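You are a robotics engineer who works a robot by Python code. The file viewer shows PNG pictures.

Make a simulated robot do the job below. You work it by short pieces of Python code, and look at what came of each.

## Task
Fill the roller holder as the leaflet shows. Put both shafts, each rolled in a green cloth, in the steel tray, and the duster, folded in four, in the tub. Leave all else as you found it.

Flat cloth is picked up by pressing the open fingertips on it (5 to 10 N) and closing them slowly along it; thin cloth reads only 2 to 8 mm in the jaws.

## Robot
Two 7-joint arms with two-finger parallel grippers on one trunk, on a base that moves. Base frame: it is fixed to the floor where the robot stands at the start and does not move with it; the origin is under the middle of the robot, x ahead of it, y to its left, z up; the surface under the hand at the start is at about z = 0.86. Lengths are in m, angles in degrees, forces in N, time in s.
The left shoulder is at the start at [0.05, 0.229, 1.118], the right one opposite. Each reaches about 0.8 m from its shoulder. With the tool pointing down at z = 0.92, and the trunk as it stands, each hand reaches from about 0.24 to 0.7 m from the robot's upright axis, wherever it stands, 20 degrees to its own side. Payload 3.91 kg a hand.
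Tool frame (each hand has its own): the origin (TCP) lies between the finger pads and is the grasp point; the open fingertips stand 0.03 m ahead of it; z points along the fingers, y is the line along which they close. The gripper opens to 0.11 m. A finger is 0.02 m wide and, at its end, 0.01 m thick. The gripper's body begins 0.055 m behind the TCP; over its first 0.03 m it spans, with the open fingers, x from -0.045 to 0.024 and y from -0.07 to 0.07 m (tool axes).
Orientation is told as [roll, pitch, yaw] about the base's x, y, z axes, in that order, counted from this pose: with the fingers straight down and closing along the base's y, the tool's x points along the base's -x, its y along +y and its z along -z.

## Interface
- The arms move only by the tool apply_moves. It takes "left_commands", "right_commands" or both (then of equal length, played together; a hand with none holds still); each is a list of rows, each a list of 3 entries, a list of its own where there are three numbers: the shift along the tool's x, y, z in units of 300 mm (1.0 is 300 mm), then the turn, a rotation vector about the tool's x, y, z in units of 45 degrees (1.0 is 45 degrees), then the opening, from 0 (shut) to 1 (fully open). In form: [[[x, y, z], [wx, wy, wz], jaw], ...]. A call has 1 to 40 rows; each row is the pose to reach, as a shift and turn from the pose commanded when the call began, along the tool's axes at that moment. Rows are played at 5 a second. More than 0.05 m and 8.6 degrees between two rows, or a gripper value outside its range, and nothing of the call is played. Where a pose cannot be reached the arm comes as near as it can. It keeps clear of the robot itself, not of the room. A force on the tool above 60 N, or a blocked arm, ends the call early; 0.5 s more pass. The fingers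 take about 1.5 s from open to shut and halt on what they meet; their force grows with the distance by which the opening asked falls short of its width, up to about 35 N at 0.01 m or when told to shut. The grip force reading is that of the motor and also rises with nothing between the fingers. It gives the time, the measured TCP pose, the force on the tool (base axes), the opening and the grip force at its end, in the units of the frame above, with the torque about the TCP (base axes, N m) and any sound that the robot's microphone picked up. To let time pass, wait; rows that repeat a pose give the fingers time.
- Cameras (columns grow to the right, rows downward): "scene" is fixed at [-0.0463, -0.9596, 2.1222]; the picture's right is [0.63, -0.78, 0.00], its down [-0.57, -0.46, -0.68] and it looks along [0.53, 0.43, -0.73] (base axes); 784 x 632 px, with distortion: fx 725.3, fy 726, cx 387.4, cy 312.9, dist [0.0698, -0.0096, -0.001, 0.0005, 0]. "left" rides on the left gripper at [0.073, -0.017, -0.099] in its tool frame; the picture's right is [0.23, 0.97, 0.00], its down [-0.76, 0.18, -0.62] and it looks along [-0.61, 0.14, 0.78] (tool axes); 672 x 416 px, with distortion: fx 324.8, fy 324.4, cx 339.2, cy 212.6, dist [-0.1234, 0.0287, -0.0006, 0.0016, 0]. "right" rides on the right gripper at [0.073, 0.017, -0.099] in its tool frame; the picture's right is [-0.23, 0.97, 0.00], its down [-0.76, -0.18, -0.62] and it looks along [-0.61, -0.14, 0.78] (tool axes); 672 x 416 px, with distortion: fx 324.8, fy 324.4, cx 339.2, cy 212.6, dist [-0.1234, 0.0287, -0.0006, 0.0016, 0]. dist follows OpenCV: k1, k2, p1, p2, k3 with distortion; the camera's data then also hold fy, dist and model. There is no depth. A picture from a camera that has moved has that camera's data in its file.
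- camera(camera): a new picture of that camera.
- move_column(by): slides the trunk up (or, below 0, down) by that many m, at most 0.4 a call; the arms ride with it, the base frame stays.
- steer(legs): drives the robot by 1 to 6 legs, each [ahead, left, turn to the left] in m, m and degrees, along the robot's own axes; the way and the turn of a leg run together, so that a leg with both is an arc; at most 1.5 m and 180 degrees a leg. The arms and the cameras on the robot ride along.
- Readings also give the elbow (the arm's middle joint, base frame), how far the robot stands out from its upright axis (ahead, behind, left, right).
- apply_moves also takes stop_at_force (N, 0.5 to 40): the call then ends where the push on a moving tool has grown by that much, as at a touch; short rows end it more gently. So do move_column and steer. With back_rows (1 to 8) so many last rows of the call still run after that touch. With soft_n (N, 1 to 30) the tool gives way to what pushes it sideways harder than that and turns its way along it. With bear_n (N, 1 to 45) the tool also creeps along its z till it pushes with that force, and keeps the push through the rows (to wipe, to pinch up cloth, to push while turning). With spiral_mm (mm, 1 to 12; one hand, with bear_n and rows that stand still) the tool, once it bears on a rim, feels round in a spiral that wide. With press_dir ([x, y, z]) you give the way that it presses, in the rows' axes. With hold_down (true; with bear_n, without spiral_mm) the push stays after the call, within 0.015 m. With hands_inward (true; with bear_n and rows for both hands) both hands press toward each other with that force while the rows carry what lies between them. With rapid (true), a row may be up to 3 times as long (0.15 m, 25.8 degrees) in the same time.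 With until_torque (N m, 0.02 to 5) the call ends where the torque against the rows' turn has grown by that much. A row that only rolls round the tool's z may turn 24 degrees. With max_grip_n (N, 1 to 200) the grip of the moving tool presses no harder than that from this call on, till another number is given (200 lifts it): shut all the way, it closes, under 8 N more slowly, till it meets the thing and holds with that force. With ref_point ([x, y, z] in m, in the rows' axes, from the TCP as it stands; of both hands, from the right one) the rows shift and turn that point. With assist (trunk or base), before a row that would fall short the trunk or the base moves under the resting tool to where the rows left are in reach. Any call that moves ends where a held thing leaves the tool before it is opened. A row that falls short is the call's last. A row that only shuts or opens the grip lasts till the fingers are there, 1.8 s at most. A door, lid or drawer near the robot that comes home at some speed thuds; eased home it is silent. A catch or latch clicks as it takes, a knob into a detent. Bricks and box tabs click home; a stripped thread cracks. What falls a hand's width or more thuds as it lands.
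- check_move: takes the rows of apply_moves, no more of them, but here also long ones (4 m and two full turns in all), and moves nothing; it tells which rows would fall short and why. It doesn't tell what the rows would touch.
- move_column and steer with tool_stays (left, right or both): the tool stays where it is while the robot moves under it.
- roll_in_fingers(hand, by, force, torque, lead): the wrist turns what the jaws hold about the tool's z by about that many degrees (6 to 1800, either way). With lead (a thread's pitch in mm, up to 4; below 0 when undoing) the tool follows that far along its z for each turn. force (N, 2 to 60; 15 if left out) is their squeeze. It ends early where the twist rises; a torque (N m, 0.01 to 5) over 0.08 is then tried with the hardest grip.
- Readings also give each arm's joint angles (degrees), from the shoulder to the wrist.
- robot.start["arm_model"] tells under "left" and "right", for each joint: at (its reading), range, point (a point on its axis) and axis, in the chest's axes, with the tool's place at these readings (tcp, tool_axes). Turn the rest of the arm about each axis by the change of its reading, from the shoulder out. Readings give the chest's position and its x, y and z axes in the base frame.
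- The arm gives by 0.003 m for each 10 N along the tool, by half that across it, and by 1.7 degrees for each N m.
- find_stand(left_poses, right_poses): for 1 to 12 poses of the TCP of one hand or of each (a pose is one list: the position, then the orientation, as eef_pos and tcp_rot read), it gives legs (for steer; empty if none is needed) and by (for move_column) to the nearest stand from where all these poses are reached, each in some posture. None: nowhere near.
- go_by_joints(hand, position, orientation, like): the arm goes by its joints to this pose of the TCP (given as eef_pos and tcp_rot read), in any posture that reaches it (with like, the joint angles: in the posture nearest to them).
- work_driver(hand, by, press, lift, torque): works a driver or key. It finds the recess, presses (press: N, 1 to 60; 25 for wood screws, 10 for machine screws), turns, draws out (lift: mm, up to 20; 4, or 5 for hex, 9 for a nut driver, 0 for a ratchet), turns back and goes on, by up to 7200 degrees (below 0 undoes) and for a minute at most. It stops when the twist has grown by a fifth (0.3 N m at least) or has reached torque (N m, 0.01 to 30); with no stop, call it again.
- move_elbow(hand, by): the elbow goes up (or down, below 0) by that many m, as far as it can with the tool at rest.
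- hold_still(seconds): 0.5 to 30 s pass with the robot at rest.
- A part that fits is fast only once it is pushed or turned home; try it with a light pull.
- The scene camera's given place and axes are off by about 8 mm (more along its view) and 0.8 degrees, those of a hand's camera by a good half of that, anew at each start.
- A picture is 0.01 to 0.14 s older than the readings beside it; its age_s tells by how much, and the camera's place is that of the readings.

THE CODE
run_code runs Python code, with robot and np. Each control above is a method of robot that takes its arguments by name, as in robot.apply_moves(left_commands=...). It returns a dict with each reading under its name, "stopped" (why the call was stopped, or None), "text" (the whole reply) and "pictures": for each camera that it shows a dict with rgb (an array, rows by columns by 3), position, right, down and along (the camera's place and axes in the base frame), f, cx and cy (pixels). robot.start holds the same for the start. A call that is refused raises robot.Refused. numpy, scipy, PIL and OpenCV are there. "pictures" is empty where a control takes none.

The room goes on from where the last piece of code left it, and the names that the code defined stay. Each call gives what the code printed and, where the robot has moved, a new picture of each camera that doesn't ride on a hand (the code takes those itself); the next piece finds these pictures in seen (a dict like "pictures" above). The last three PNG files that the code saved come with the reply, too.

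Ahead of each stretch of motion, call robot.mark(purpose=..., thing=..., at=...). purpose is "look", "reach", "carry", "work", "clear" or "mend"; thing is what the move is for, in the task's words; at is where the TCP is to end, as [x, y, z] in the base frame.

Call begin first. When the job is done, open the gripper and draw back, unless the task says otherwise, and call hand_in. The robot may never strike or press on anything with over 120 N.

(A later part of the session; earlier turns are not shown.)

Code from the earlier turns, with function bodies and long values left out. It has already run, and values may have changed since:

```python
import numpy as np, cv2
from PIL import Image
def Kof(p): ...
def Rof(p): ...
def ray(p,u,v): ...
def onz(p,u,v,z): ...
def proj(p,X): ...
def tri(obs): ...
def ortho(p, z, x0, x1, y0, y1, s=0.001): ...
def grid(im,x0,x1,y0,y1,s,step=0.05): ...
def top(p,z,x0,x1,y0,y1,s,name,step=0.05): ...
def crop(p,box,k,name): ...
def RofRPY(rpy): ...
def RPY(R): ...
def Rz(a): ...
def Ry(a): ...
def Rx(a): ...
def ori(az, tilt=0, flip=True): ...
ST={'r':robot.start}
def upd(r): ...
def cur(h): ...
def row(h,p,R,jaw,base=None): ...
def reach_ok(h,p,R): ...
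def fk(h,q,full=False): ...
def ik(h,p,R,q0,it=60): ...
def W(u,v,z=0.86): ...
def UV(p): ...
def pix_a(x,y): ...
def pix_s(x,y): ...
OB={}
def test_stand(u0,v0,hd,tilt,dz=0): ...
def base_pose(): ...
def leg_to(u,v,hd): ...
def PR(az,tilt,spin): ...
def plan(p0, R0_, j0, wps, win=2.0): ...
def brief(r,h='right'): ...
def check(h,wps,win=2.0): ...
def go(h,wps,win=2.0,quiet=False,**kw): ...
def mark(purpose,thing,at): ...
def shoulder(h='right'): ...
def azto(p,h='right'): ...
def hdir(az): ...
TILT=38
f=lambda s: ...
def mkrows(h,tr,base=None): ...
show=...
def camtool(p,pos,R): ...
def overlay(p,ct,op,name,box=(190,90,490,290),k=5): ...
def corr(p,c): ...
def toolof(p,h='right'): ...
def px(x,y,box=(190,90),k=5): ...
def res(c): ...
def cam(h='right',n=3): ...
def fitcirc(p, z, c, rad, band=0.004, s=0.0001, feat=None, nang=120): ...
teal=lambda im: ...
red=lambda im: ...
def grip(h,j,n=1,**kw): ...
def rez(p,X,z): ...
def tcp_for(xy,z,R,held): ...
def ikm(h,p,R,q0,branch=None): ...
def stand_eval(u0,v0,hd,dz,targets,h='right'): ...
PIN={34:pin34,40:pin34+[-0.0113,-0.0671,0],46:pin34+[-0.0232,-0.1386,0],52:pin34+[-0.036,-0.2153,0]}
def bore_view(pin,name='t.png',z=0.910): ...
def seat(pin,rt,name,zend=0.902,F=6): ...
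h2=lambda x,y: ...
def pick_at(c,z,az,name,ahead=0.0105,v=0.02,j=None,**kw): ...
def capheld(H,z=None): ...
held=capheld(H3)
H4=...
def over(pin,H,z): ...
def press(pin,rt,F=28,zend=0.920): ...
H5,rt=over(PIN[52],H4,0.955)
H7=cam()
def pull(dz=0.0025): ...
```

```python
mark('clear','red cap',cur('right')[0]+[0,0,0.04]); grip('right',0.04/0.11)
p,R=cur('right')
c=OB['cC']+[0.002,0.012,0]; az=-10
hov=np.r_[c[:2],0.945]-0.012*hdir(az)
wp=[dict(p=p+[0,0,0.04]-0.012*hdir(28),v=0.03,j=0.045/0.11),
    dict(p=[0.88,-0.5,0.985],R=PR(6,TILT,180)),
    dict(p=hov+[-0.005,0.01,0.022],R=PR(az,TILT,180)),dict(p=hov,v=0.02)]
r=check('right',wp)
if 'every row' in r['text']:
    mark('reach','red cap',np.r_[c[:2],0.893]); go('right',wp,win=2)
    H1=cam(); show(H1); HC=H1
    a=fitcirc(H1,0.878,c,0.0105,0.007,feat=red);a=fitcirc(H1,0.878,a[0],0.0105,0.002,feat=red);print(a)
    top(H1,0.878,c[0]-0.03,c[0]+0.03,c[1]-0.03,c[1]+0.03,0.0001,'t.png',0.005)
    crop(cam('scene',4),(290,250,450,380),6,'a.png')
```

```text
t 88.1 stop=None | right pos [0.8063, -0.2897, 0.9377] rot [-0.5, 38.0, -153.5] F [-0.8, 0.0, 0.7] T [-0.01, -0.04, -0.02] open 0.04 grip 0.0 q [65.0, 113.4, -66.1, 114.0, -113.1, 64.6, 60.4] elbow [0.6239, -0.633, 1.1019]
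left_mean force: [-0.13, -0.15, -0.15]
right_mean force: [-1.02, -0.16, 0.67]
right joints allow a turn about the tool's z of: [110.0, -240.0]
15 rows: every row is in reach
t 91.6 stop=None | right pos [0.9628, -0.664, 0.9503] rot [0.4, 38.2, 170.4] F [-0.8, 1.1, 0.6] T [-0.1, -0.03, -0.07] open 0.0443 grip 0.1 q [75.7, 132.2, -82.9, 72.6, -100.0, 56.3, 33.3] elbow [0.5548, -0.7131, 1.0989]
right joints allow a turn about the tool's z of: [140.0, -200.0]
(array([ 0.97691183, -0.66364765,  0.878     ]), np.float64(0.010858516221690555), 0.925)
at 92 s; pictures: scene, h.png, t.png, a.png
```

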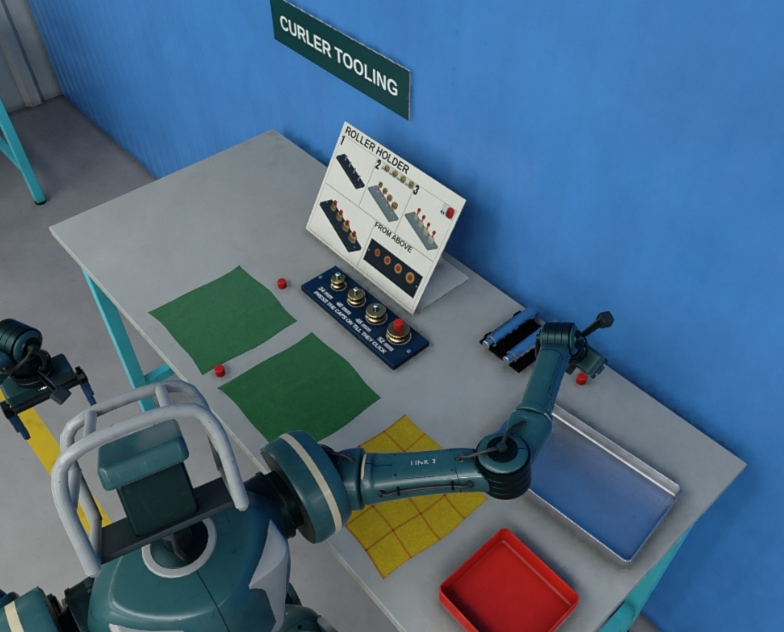

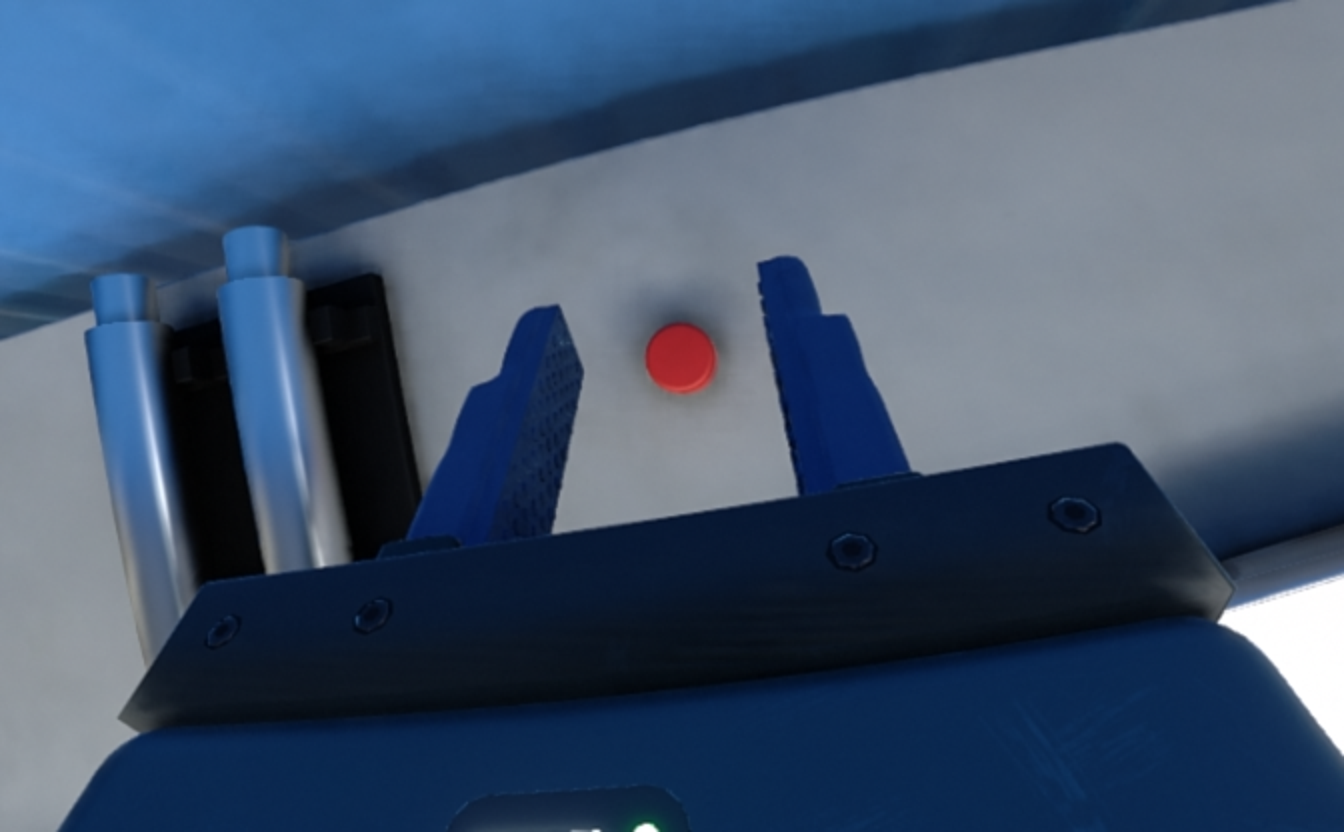

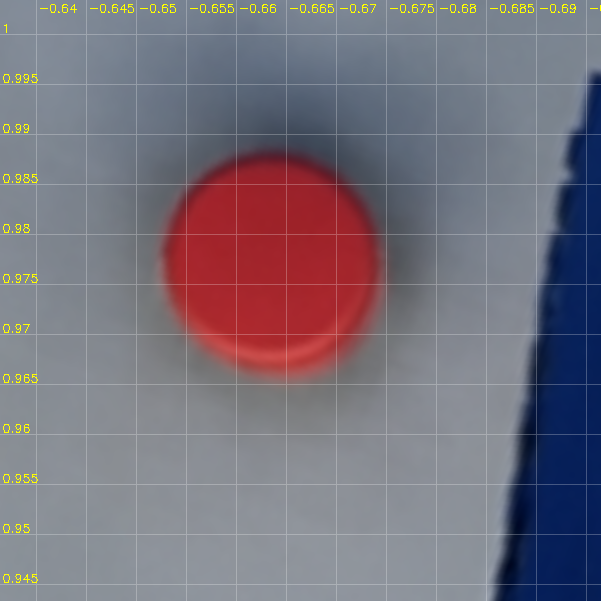

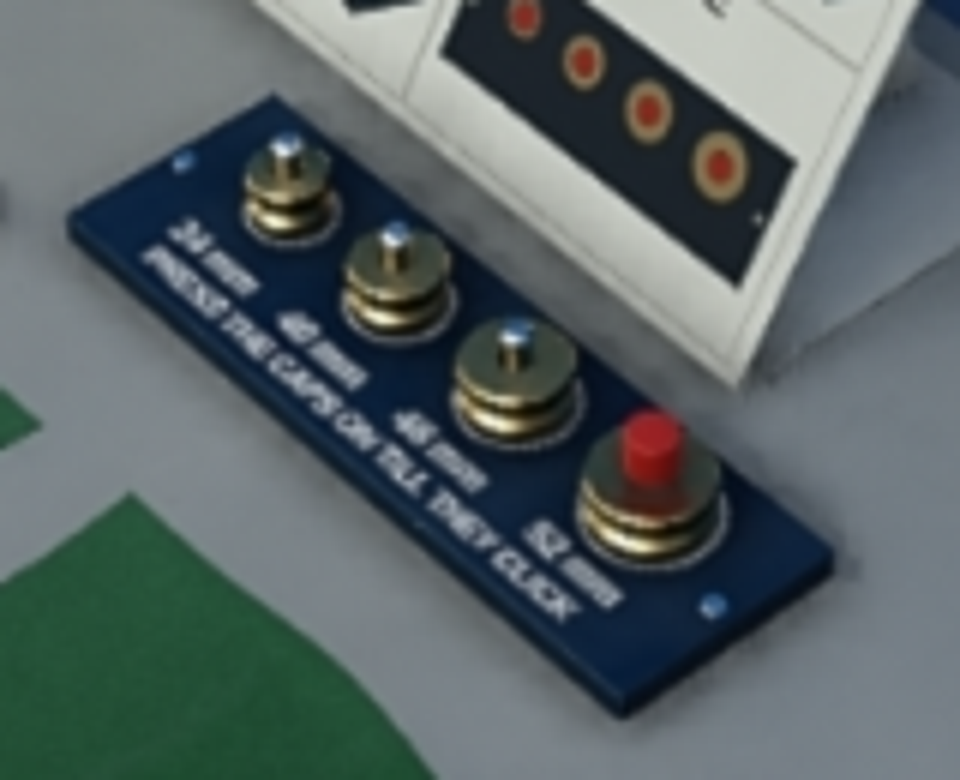

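```python
r=pick_at(a[0]+[0.0004,0,0],0.8935,az,'red cap',j=0.04/0.11)
H3=cam(); held=capheld(H3); print(held)
top(H3,0.878,a[0][0]-0.02,a[0][0]+0.02,a[0][1]-0.02,a[0][1]+0.02,0.00006,'a.png',0.005)
azp=30; R=PR(azp,TILT,180); hov=tcp_for(PIN[46],0.958,R,held)-0.024*hdir(azp)
p0=cur('right')[0]
wp=[dict(p=p0+[-0.008,0.002,0.065],v=0.03),dict(p=[0.85,-0.45,0.985],R=PR(12,TILT,180)),dict(p=hov+[-0.005,-0.035,0.022],R=R),dict(p=hov,v=0.02)]
r=check('right',wp)
def pinview(pin):
    H=cam(); show(H)
    b=fitcirc(H,0.914,pin,0.004,0.003); b=fitcirc(H,0.914,b[0],0.004,0.001); print('pin',b)
    x0,x1,y0,y1,s=pin[0]-0.02,pin[0]+0.02,pin[1]-0.02,pin[1]+0.02,0.00005
    im=grid(ortho(H,0.914,x0,x1,y0,y1,s),x0,x1,y0,y1,s,0.005); cc=(int((y1-b[0][1])/s),int((x1-b[0][0])/s))
    cv2.circle(im,cc,int(b[1]/s),(0,255,0),1); Image.fromarray(im).save('t.png'); return H,b[0]
if 'every row' in r['text'] and 0.017<ST['r']['right_opening']<0.023:
    mark('carry','red cap',hov)
    go('right',wp,win=2)
    H4,pin=pinview(PIN[46])
```

```text
t 93.8 stop=None | right pos [0.9678, -0.66, 0.8929] rot [0.0, 37.9, 170.0] F [-0.4, 0.9, 0.9] T [-0.07, 0.02, -0.06] open 0.0209 grip 34.8 q [81.2, 130.2, -92.6, 72.0, -103.2, 50.4, 36.4] elbow [0.5618, -0.711, 1.0773]
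left_mean force: [-0.13, -0.22, 0.43]
right_mean force: [-0.53, 0.98, 0.79]
right joints allow a turn about the tool's z of: [140.0, -210.0]
cap (array([ 0.97771326, -0.662848  ,  0.878     ]), np.float64(0.01070048335714607), 0.6916666666666667)
[-8.65860291e-04 -6.19489952e-05  1.82776779e-02]
17 rows: every row is in reach
t 97.7 stop=None | right pos [0.7979, -0.2241, 0.957] rot [0.4, 38.0, -149.7] F [-0.7, 0.2, 0.7] T [-0.04, -0.04, -0.04] open 0.0209 grip 35.2 q [60.9, 101.1, -54.7, 108.4, -114.9, 73.7, 58.9] elbow [0.6539, -0.5779, 1.0801]
right joints allow a turn about the tool's z of: [110.0, -230.0]
pin (array([ 0.82890557, -0.20773095,  0.914     ]), np.float64(0.004325402847607979), 0.65)
at 98 s; pictures: scene, a.png, h.png, t.png
```

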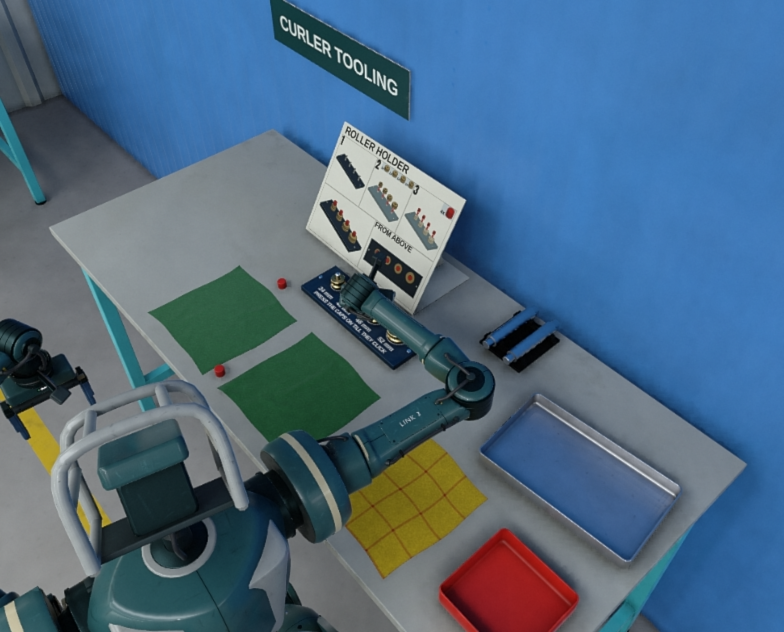

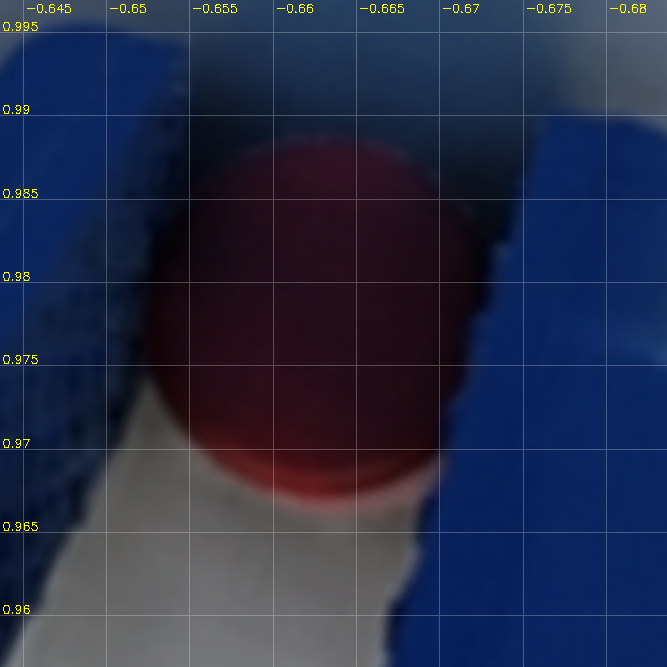

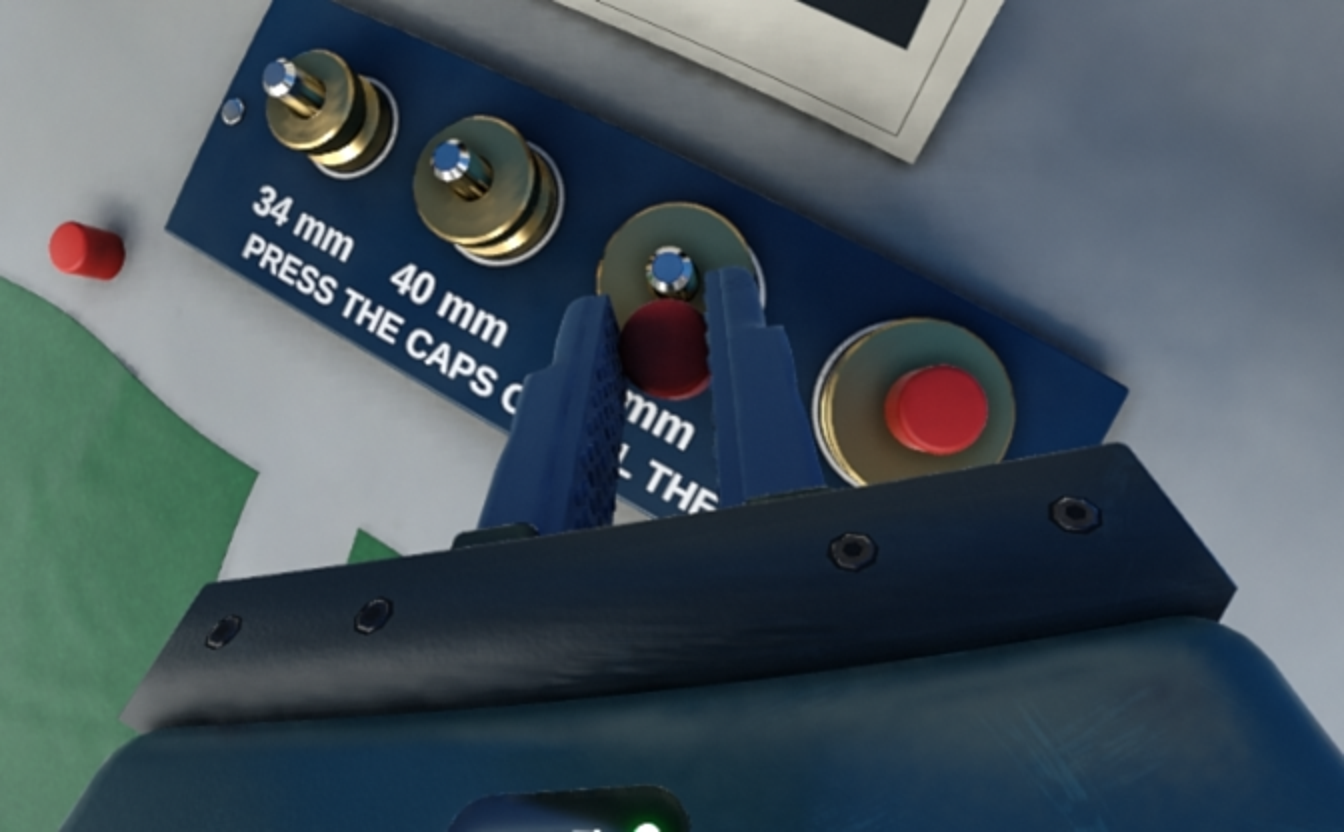

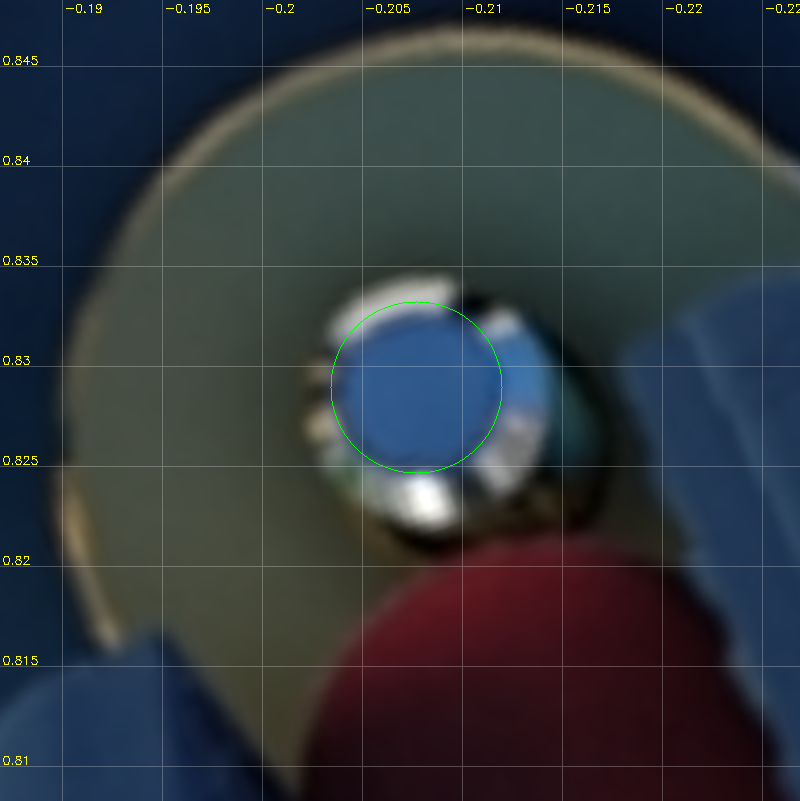

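```python
def fit_cap(pin,H4):
    H5,rt=over(pin,H4,0.954)
    r=press(pin,rt)
    if 'snap' in r['text']:
        Fz=r['right_contact_force'][2]; dz=max(0.002,(Fz+3.5)/2100)
        pull(dz); return True
    return False
PIN[46]=pin
ok=fit_cap(pin,H4); show(cam())
```

```text
left over [0.08639887 0.20078009]
t 101.8 stop=None | right pos [0.8189, -0.213, 0.9352] rot [-0.1, 39.5, -150.1] F [-1.8, -1.7, 25.7] T [0.04, -0.17, -0.04] open 0.0209 grip 34.8 q [58.2, 98.9, -56.7, 103.7, -117.9, 67.8, 59.1] elbow [0.658, -0.568, 1.0751]
right joints allow a turn about the tool's z of: [110.0, -230.0]
heard: snap
t 102.7 stop=None | right pos [0.8193, -0.2126, 0.9354] rot [0.2, 38.3, -149.9] F [-3.3, -1.1, 3.2] T [0.08, -0.09, -0.06] open 0.0209 grip 34.8 q [58.4, 98.4, -55.9, 103.2, -116.8, 69.4, 57.9] elbow [0.659, -0.5659, 1.074]
left_mean force: [-0.13, -0.19, 0.0]
right_mean force: [-2.96, -0.93, 4.33]
right joints allow a turn about the tool's z of: [110.0, -230.0]
rose mm [0.4 0.4 0.2]
at 103 s; pictures: scene, h.png
```

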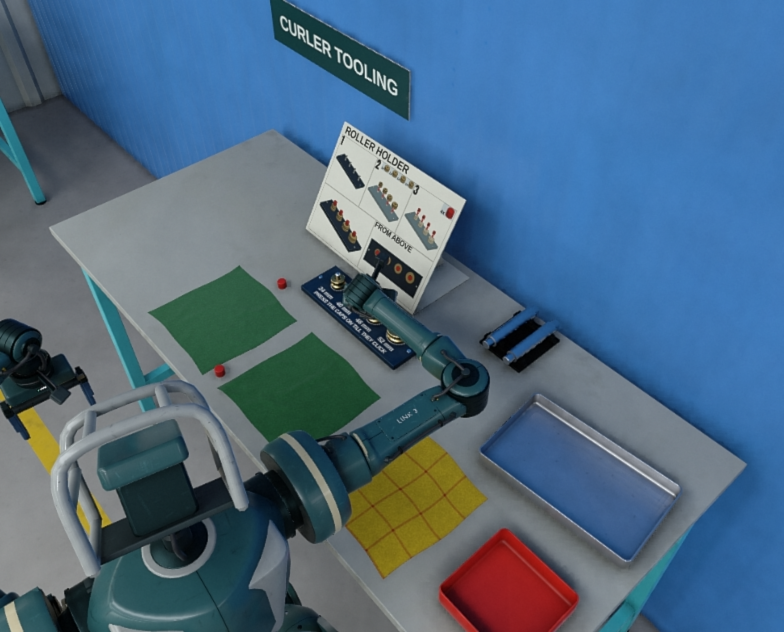

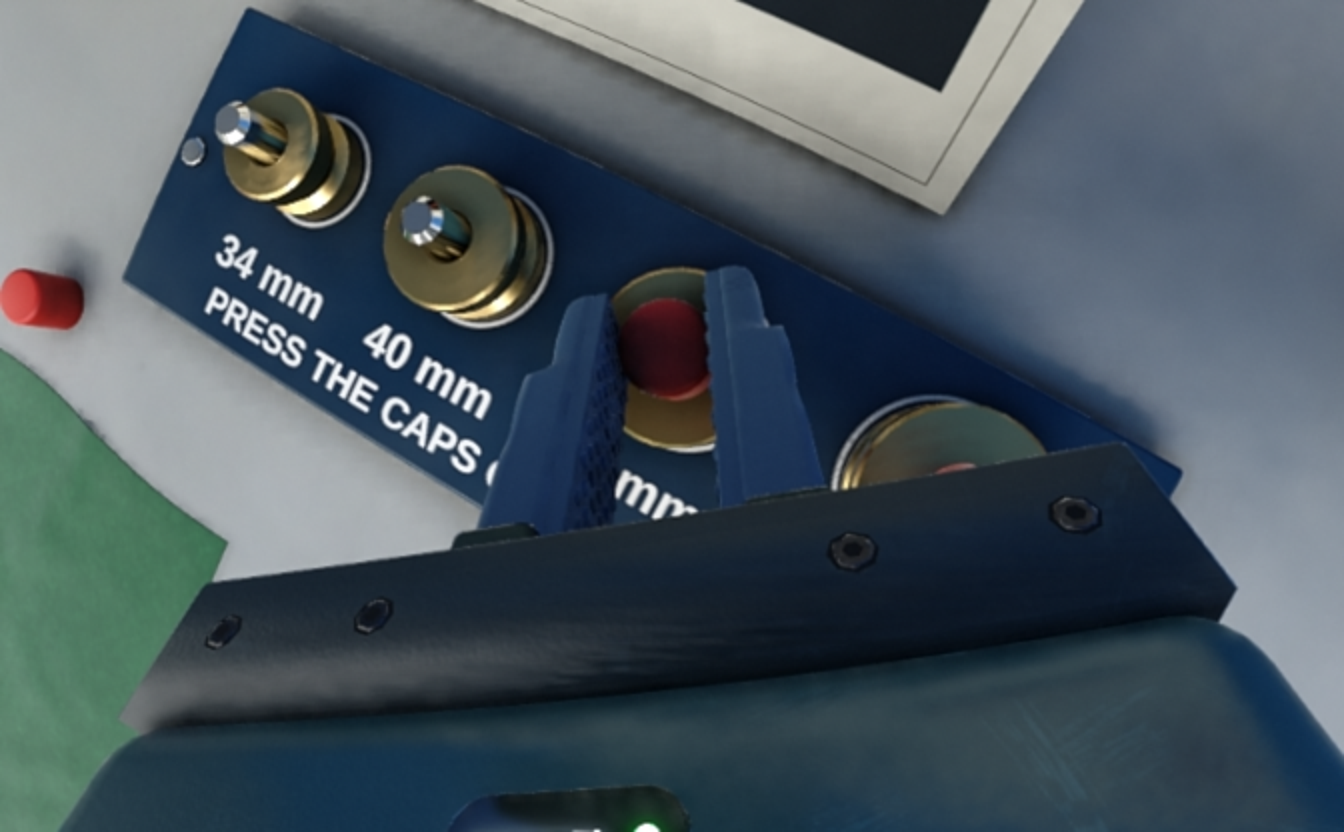

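```python
r=pull(0.005)
c=onz(H4,*h2(75,247),0.879); print(c)
if r['right_contact_force'][2]<-1.5 and cur('right')[0][2]<0.9375:
    mark('clear','red cap',cur('right')[0]+[0,0,0.04]); grip('right',0.04/0.11)
    p,R=cur('right'); az=50
    hov=np.r_[c[:2],0.942]-0.012*hdir(az)
    wp=[dict(p=p+[0,0,0.035]-0.012*hdir(30),v=0.03,j=0.045/0.11),
        dict(p=hov+[0.0,-0.03,0.028],R=PR(az,TILT,180)),dict(p=hov,v=0.02)]
    r=check('right',wp)
    if 'every row' in r['text']:
        mark('reach','red cap',np.r_[c[:2],0.893]); go('right',wp,win=2)
        H1=cam(); show(H1); HA=H1
        a=fitcirc(H1,0.878,c,0.0105,0.007,feat=red);a=fitcirc(H1,0.878,a[0],0.0105,0.002,feat=red);print(a)
```

```text
t 103.6 stop=None | right pos [0.8194, -0.2125, 0.9356] rot [0.3, 37.7, -149.8] F [-3.3, -1.6, -4.3] T [0.04, 0.01, -0.09] open 0.0209 grip 34.7 q [58.5, 98.2, -55.6, 102.9, -116.3, 70.1, 57.3] elbow [0.6593, -0.5649, 1.073]
left_mean force: [-0.06, -0.12, -0.03]
right_mean force: [-3.13, -1.54, -4.27]
right joints allow a turn about the tool's z of: [110.0, -230.0]
rose mm [0.1 0.1 0.2]
[0.77073757 0.03993006 0.879     ]
t 104.8 stop=None | right pos [0.8194, -0.2126, 0.9357] rot [0.1, 37.8, -150.0] F [-0.7, 0.2, 0.9] T [-0.03, -0.01, -0.04] open 0.04 grip 0.1 q [58.4, 98.3, -55.6, 102.9, -116.2, 69.8, 57.5] elbow [0.6591, -0.565, 1.074]
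left_mean force: [-0.08, -0.11, -0.06]
right_mean force: [-0.97, 0.09, 0.67]
right joints allow a turn about the tool's z of: [110.0, -230.0]
11 rows: every row is in reach
t 107.5 stop=None | right pos [0.764, 0.0317, 0.9443] rot [0.1, 38.1, -130.0] F [-0.9, -0.1, 0.8] T [-0.02, -0.06, -0.04] open 0.0454 grip 0.0 q [72.5, 52.3, -49.5, 67.2, -131.7, 77.2, 32.5] elbow [0.6388, -0.3399, 1.0009]
right joints allow a turn about the tool's z of: [160.0, -210.0]
(array([0.77058249, 0.04632232, 0.878     ]), np.float64(0.010672672894032438), 0.975)
at 107 s; pictures: scene, h.png
```

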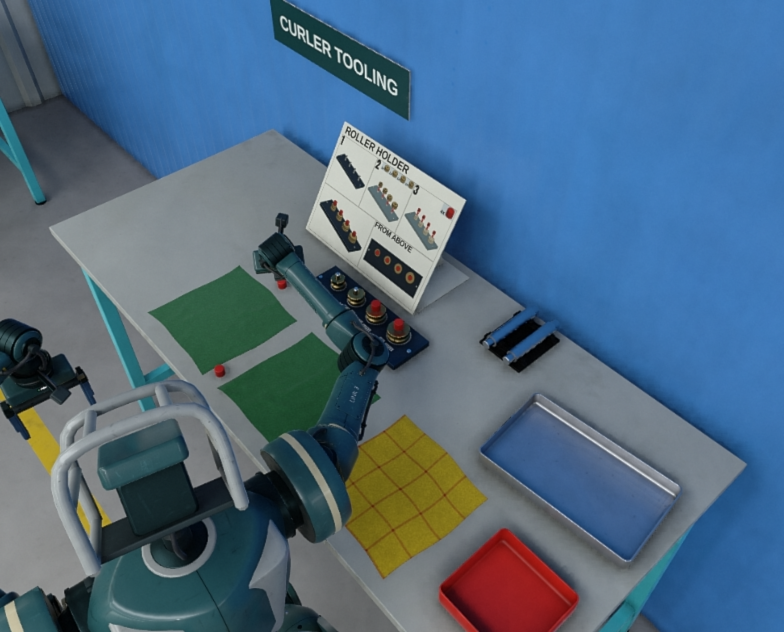

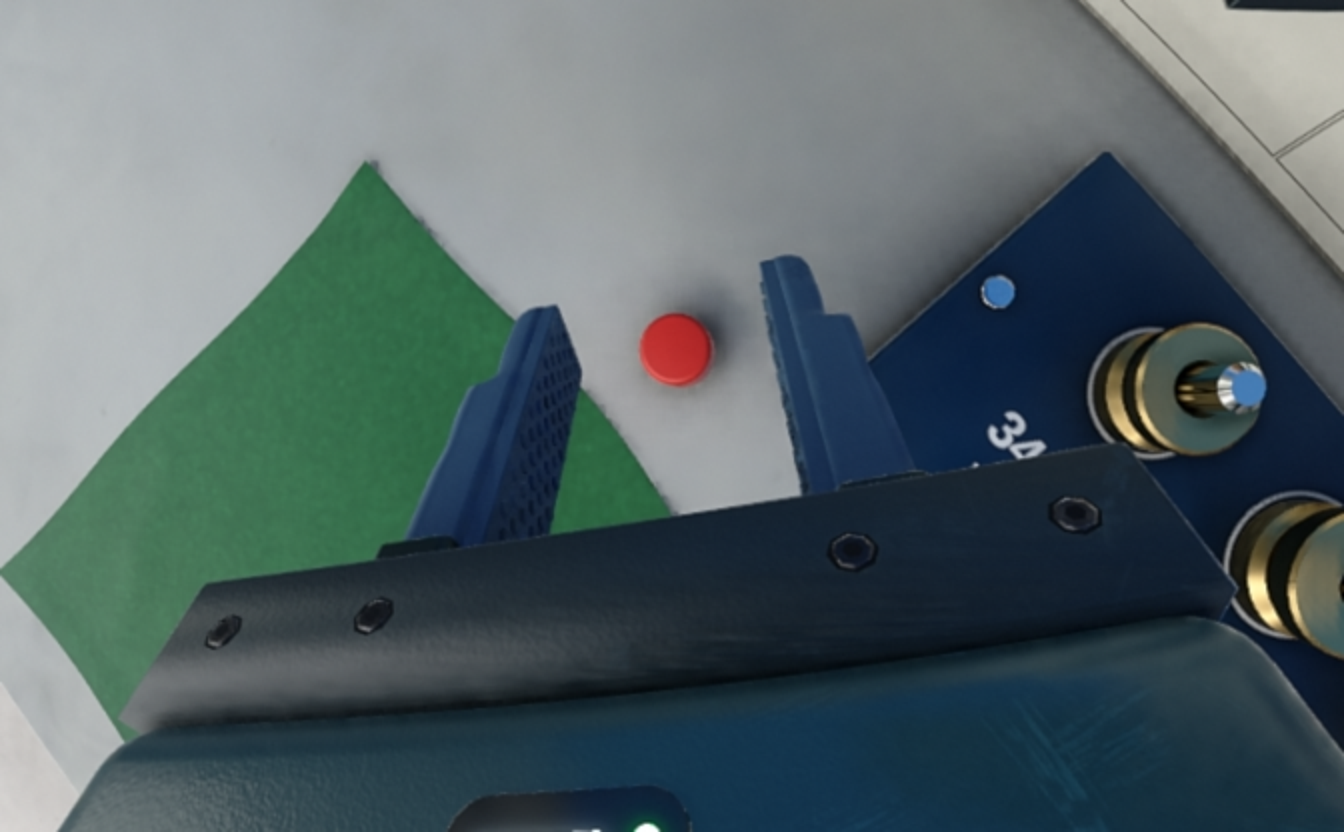

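```python
r=pick_at(a[0],0.8935,az,'red cap',j=0.038/0.11)
H3=cam(); held=capheld(H3); print(held)
top(H3,0.878,a[0][0]-0.02,a[0][0]+0.02,a[0][1]-0.02,a[0][1]+0.02,0.00006,'a.png',0.005)
PIN[34]=onz(HA,*h2(1246,384),0.914); print(PIN[34])
azp=42; R=PR(azp,TILT,180); hov=tcp_for(PIN[34],0.958,R,held)-0.024*hdir(azp)
p0=cur('right')[0]
wp=[dict(p=p0+[0,0,0.068],v=0.03),dict(p=hov+[-0.01,0.02,0.006],R=R,v=0.035),dict(p=hov,v=0.015)]
r=check('right',wp)
if 'every row' in r['text'] and 0.017<ST['r']['right_opening']<0.023:
    mark('carry','red cap',hov)
    go('right',wp,win=2)
    H4,pin=pinview(PIN[34])
```

```text
t 109.5 stop=None | right pos [0.7642, 0.0388, 0.8935] rot [0.0, 38.1, -130.1] F [-1.2, -0.2, 0.9] T [-0.03, -0.08, -0.06] open 0.0202 grip 35.1 q [67.4, 51.5, -50.4, 65.7, -133.0, 71.1, 34.4] elbow [0.6351, -0.34, 0.9821]
left_mean force: [-0.01, -0.14, -0.06]
right_mean force: [-0.99, -0.3, 0.9]
right joints allow a turn about the tool's z of: [150.0, -210.0]
cap (array([0.77125606, 0.04655119, 0.878     ]), np.float64(0.010315256911858061), 0.5833333333333334)
[-0.00088926 -0.00024243  0.01933004]
[ 0.85126747 -0.06928229  0.914     ]
10 rows: every row is in reach
t 112.0 stop=None | right pos [0.8246, -0.0925, 0.9583] rot [0.0, 38.1, -138.0] F [-1.2, -0.3, 0.9] T [-0.01, -0.06, -0.04] open 0.0202 grip 34.8 q [63.6, 73.7, -44.9, 82.4, -123.3, 77.7, 37.2] elbow [0.6712, -0.4499, 1.0171]
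right joints allow a turn about the tool's z of: [140.0, -210.0]
pin (array([ 0.8502094 , -0.06947408,  0.914     ]), np.float64(0.004132139535415004), 0.9)
at 112 s; pictures: scene, a.png, h.png, t.png
```

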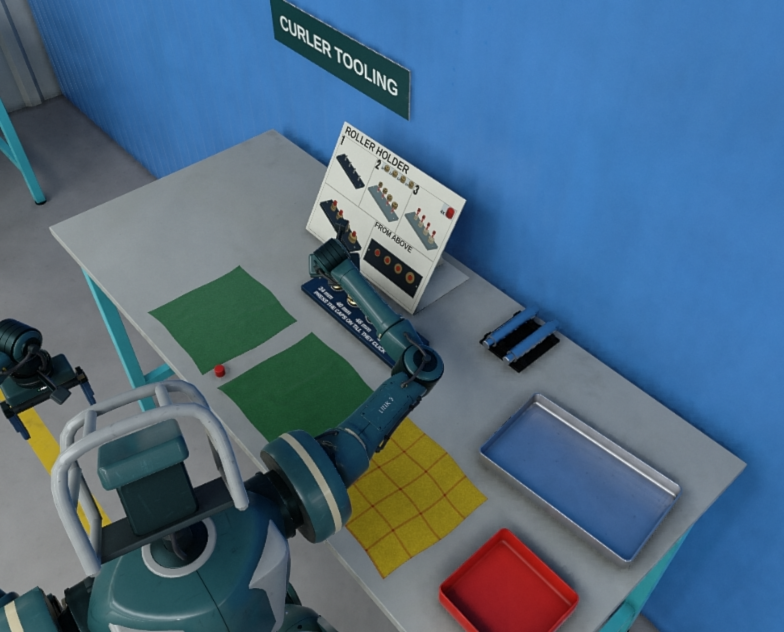

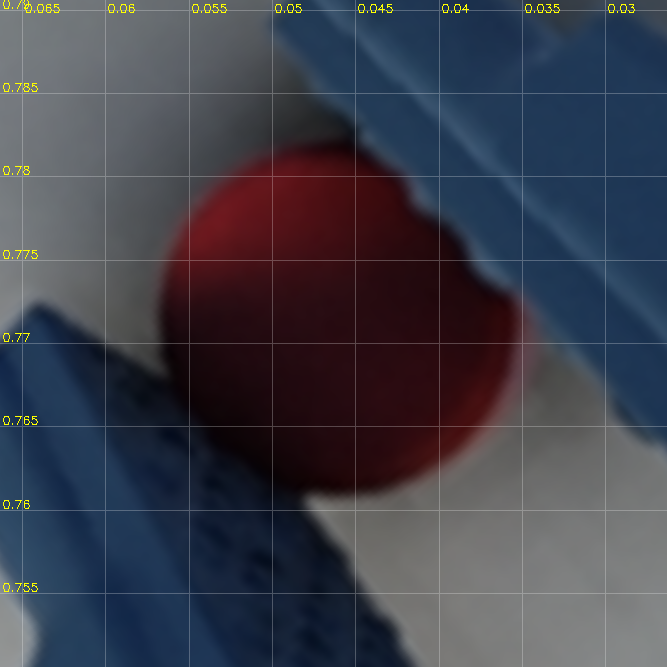

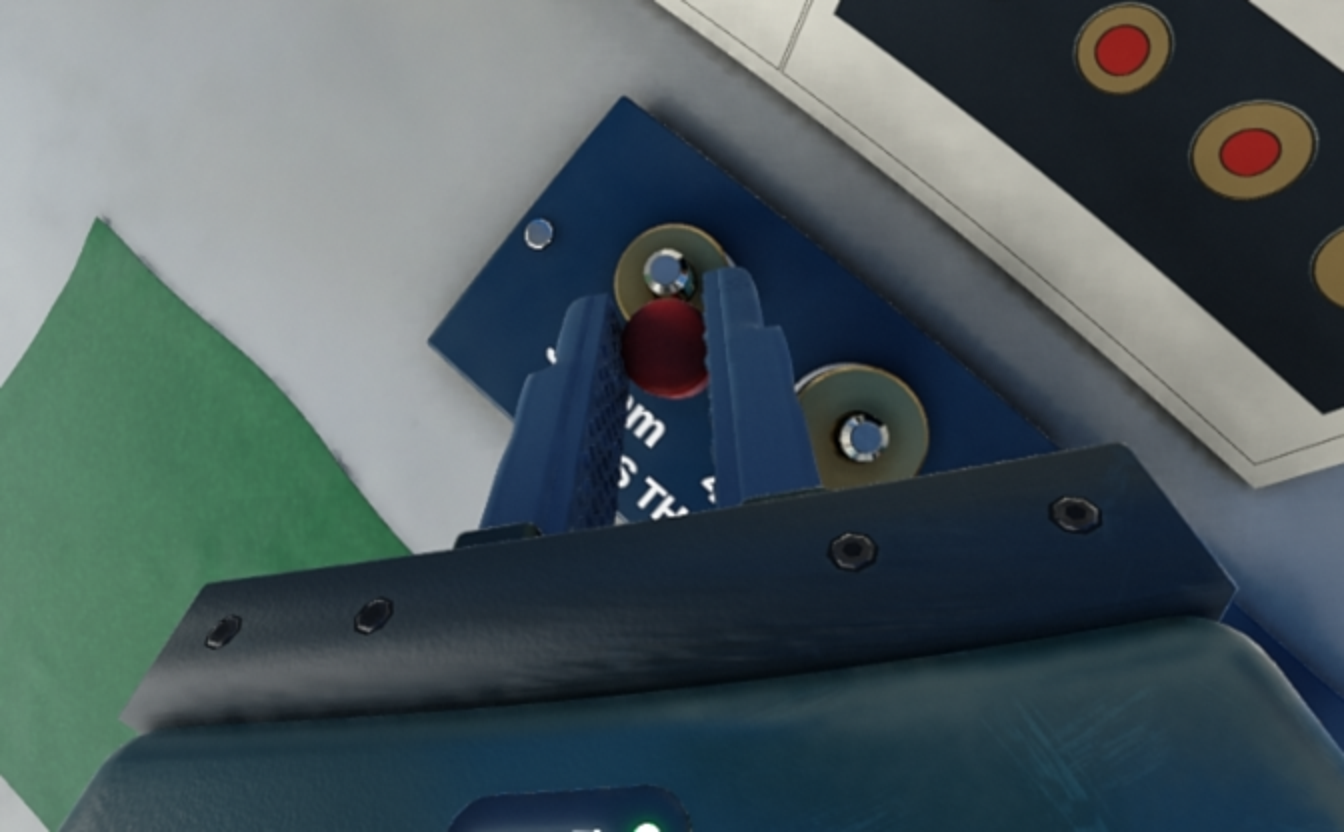

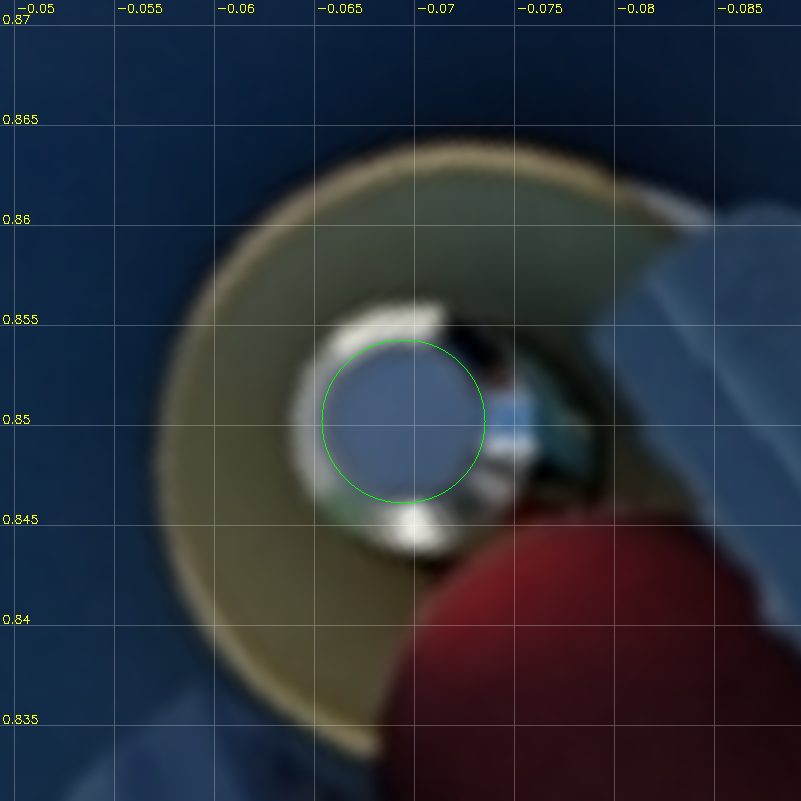

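```python
def fit_cap(pin,H4):
    H5,rt=over(pin,H4,0.954)
    r=press(pin,rt)
    if 'snap' in r['text']:
        z=cur('right')[0][2]; Fz=r['right_contact_force'][2]
        dz=(z-0.920+0.003) if not r['stopped'] else (max(Fz,0)+3)/1800
        r=pull(dz); return r['right_contact_force'][2]<-1 and cur('right')[0][2]<z+0.0015
    return False
PIN[34]=pin; PIN[40]=onz(H4,*h2(864,438),0.914); print(PIN[40])
ok=fit_cap(pin,H4); print(ok); show(cam())
```

```text
[ 0.83967013 -0.13703923  0.914     ]
left over [-0.00462197 -0.21278816]
t 116.2 stop=None | right pos [0.8417, -0.0771, 0.9373] rot [-0.6, 39.9, -138.4] F [-1.3, -1.5, 25.7] T [0.12, -0.25, 0.0] open 0.0202 grip 35.4 q [64.6, 71.5, -49.2, 76.4, -124.2, 71.1, 36.1] elbow [0.6692, -0.438, 1.0119]
right joints allow a turn about the tool's z of: [140.0, -210.0]
heard: snap
t 117.1 stop=None | right pos [0.8422, -0.0766, 0.9378] rot [-0.1, 37.8, -138.0] F [-3.7, -2.3, -3.6] T [-0.01, 0.06, -0.04] open 0.0202 grip 35.1 q [66.2, 70.5, -49.1, 75.1, -123.6, 73.9, 34.5] elbow [0.6691, -0.4321, 1.0122]
left_mean force: [-0.2, -0.45, 0.2]
right_mean force: [-3.47, -2.45, -2.8]
right joints allow a turn about the tool's z of: [160.0, -210.0]
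rose mm [0.5 0.5 0.5]
True
at 117 s; pictures: scene, h.png
```

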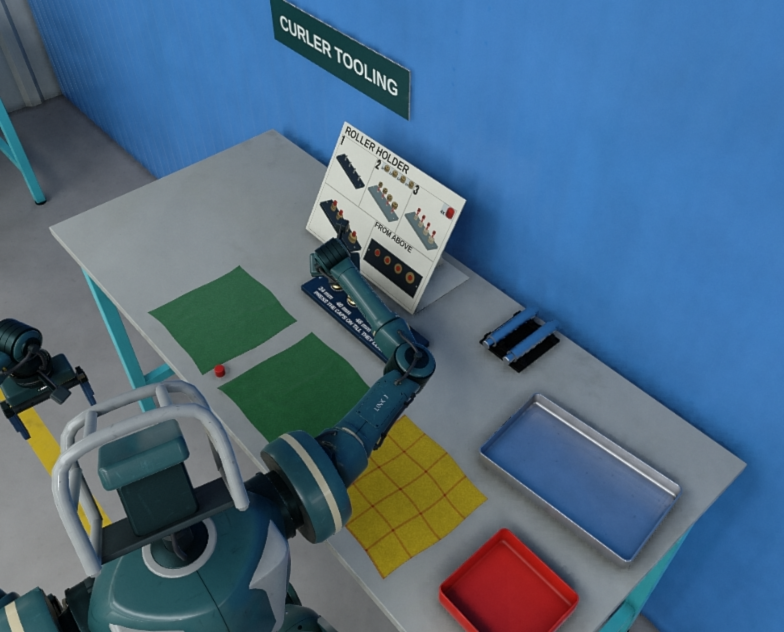

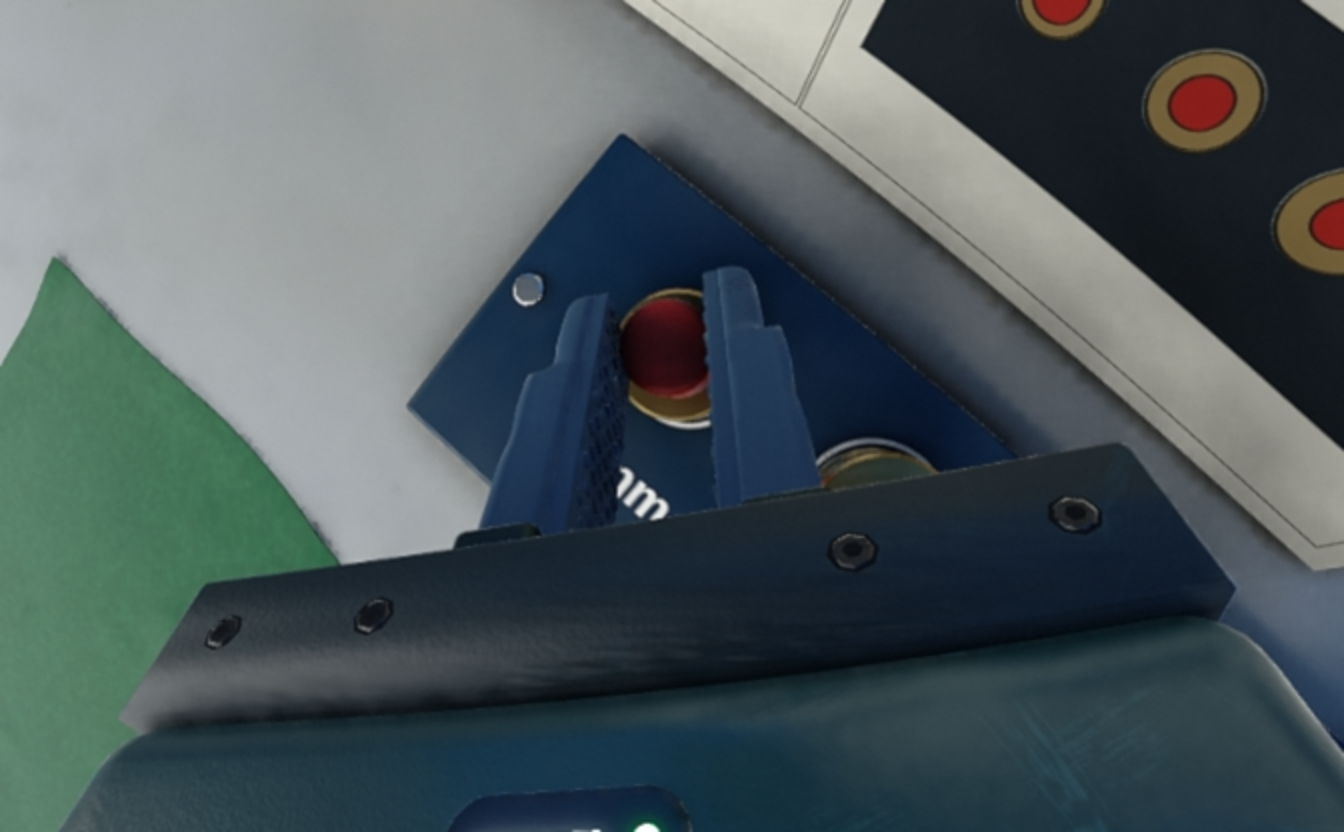

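```python
mark('clear','red cap',cur('right')[0]+[0,0,0.04]); grip('right',0.04/0.11)
p,R=cur('right'); az=66; c=OB['cD']
hov=np.r_[c[:2],0.95]-0.012*hdir(az)
wp=[dict(p=p+[0,0,0.035]-0.015*hdir(42),v=0.03,j=0.042/0.11),
    dict(p=hov+[0.04,0,0.025],R=PR(az,TILT,180)),dict(p=hov,v=0.025)]
r=check('right',wp)
if 'every row' in r['text']:
    mark('reach','red cap',np.r_[c[:2],0.893]); go('right',wp,win=2)
    H1=cam(); show(H1); HD=H1
    a=fitcirc(H1,0.878,c,0.0105,0.007,feat=red);a=fitcirc(H1,0.878,a[0],0.0105,0.002,feat=red);print(a)
```

```text
t 118.3 stop=None | right pos [0.8422, -0.0768, 0.938] rot [-0.2, 37.8, -138.1] F [-1.2, -0.2, 0.7] T [-0.02, -0.08, -0.04] open 0.0401 grip 0.1 q [66.1, 70.5, -49.0, 75.1, -123.6, 73.8, 34.5] elbow [0.6691, -0.433, 1.0119]
left_mean force: [-0.21, -0.45, 0.27]
right_mean force: [-1.17, -0.29, 0.71]
right joints allow a turn about the tool's z of: [140.0, -210.0]
13 rows: every row is in reach
t 121.3 stop=None | right pos [0.4898, -0.0548, 0.9504] rot [0.4, 38.4, -113.9] F [-0.8, -0.6, 0.7] T [0.02, -0.07, -0.03] open 0.0401 grip 0.1 q [68.7, 54.9, -54.2, 123.1, -127.8, 98.1, 64.6] elbow [0.6439, -0.3549, 0.989]
right joints allow a turn about the tool's z of: [120.0, -240.0]
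(array([ 0.49163198, -0.04618781,  0.878     ]), np.float64(0.010630628615196742), 1.0)
at 121 s; pictures: scene, h.png
```

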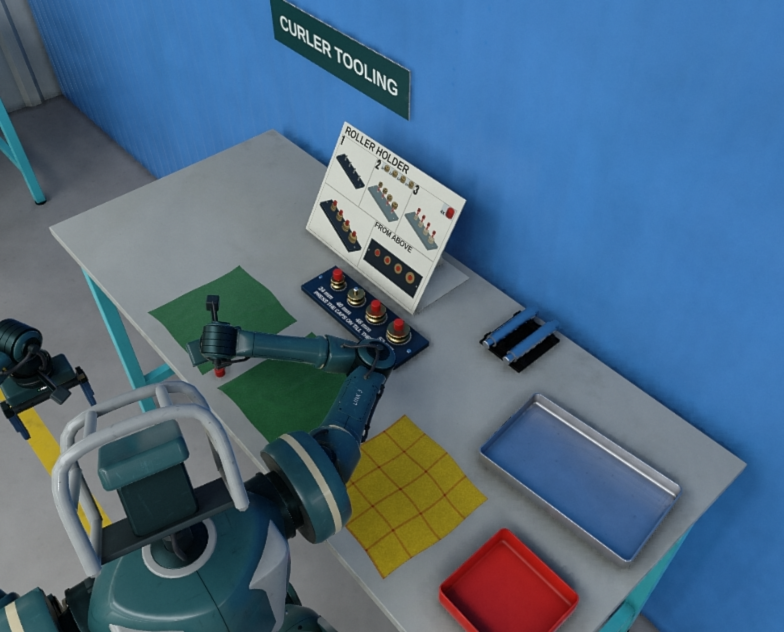

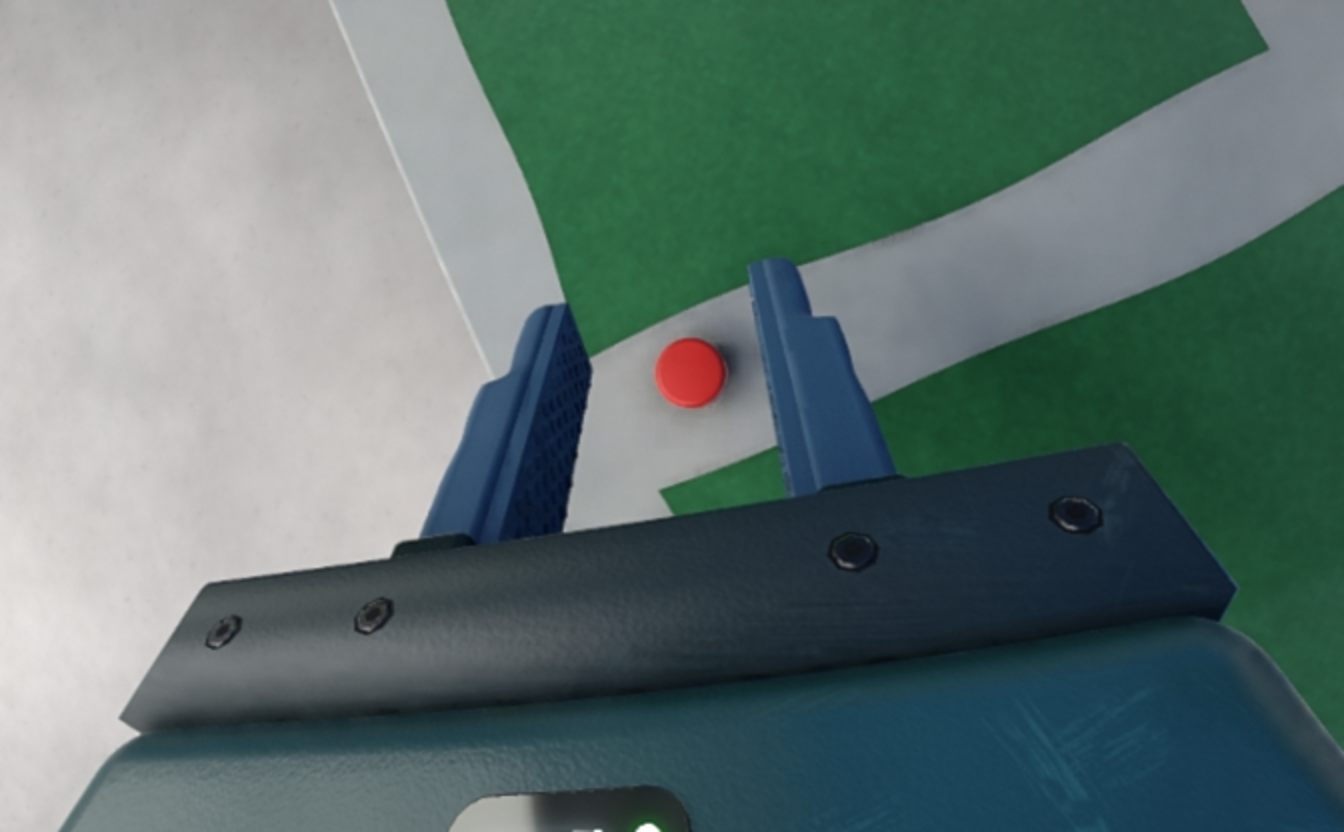

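```python
r=pick_at(a[0],0.8938,az,'red cap',j=0.038/0.11)
H3=cam(); held=capheld(H3); print(held)
top(H3,0.878,a[0][0]-0.02,a[0][0]+0.02,a[0][1]-0.02,a[0][1]+0.02,0.00006,'a.png',0.005)
azp=37; R=PR(azp,TILT,180); hov=tcp_for(PIN[40],0.958,R,held)-0.024*hdir(azp)
p0=cur('right')[0]
wp=[dict(p=p0+[0.005,0,0.055],v=0.03),dict(p=hov+[-0.05,-0.005,0.014],R=R),dict(p=hov,v=0.022)]
r=check('right',wp)
if 'every row' in r['text'] and 0.017<ST['r']['right_opening']<0.023:
    mark('carry','red cap',hov)
    go('right',wp,win=2)
    H4,pin=pinview(PIN[40])
```

```text
t 123.6 stop=None | right pos [0.4877, -0.055, 0.8941] rot [0.0, 37.8, -113.7] F [-1.1, -0.5, 1.0] T [0.0, -0.09, -0.06] open 0.0209 grip 34.9 q [61.4, 56.3, -57.3, 123.9, -134.2, 91.4, 66.5] elbow [0.644, -0.3689, 0.968]
left_mean force: [-0.15, -0.21, 0.13]
right_mean force: [-1.16, -0.6, 0.81]
right joints allow a turn about the tool's z of: [140.0, -250.0]
cap (array([ 0.49194235, -0.04600033,  0.878     ]), np.float64(0.010617284877804077), 0.7083333333333334)
[-1.83654362e-03  5.29327171e-05  1.93827450e-02]
14 rows: every row is in reach
t 126.9 stop=None | right pos [0.8122, -0.1572, 0.9578] rot [0.4, 37.8, -142.8] F [-0.9, -0.1, 0.9] T [-0.02, -0.04, -0.04] open 0.0209 grip 35.1 q [57.3, 87.3, -45.1, 96.0, -118.0, 76.6, 47.7] elbow [0.6709, -0.5159, 1.0441]
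right joints allow a turn about the tool's z of: [120.0, -220.0]
pin (array([ 0.83971248, -0.13657012,  0.914     ]), np.float64(0.004164195539659726), 0.8416666666666667)
at 127 s; pictures: scene, a.png, h.png, t.png
```

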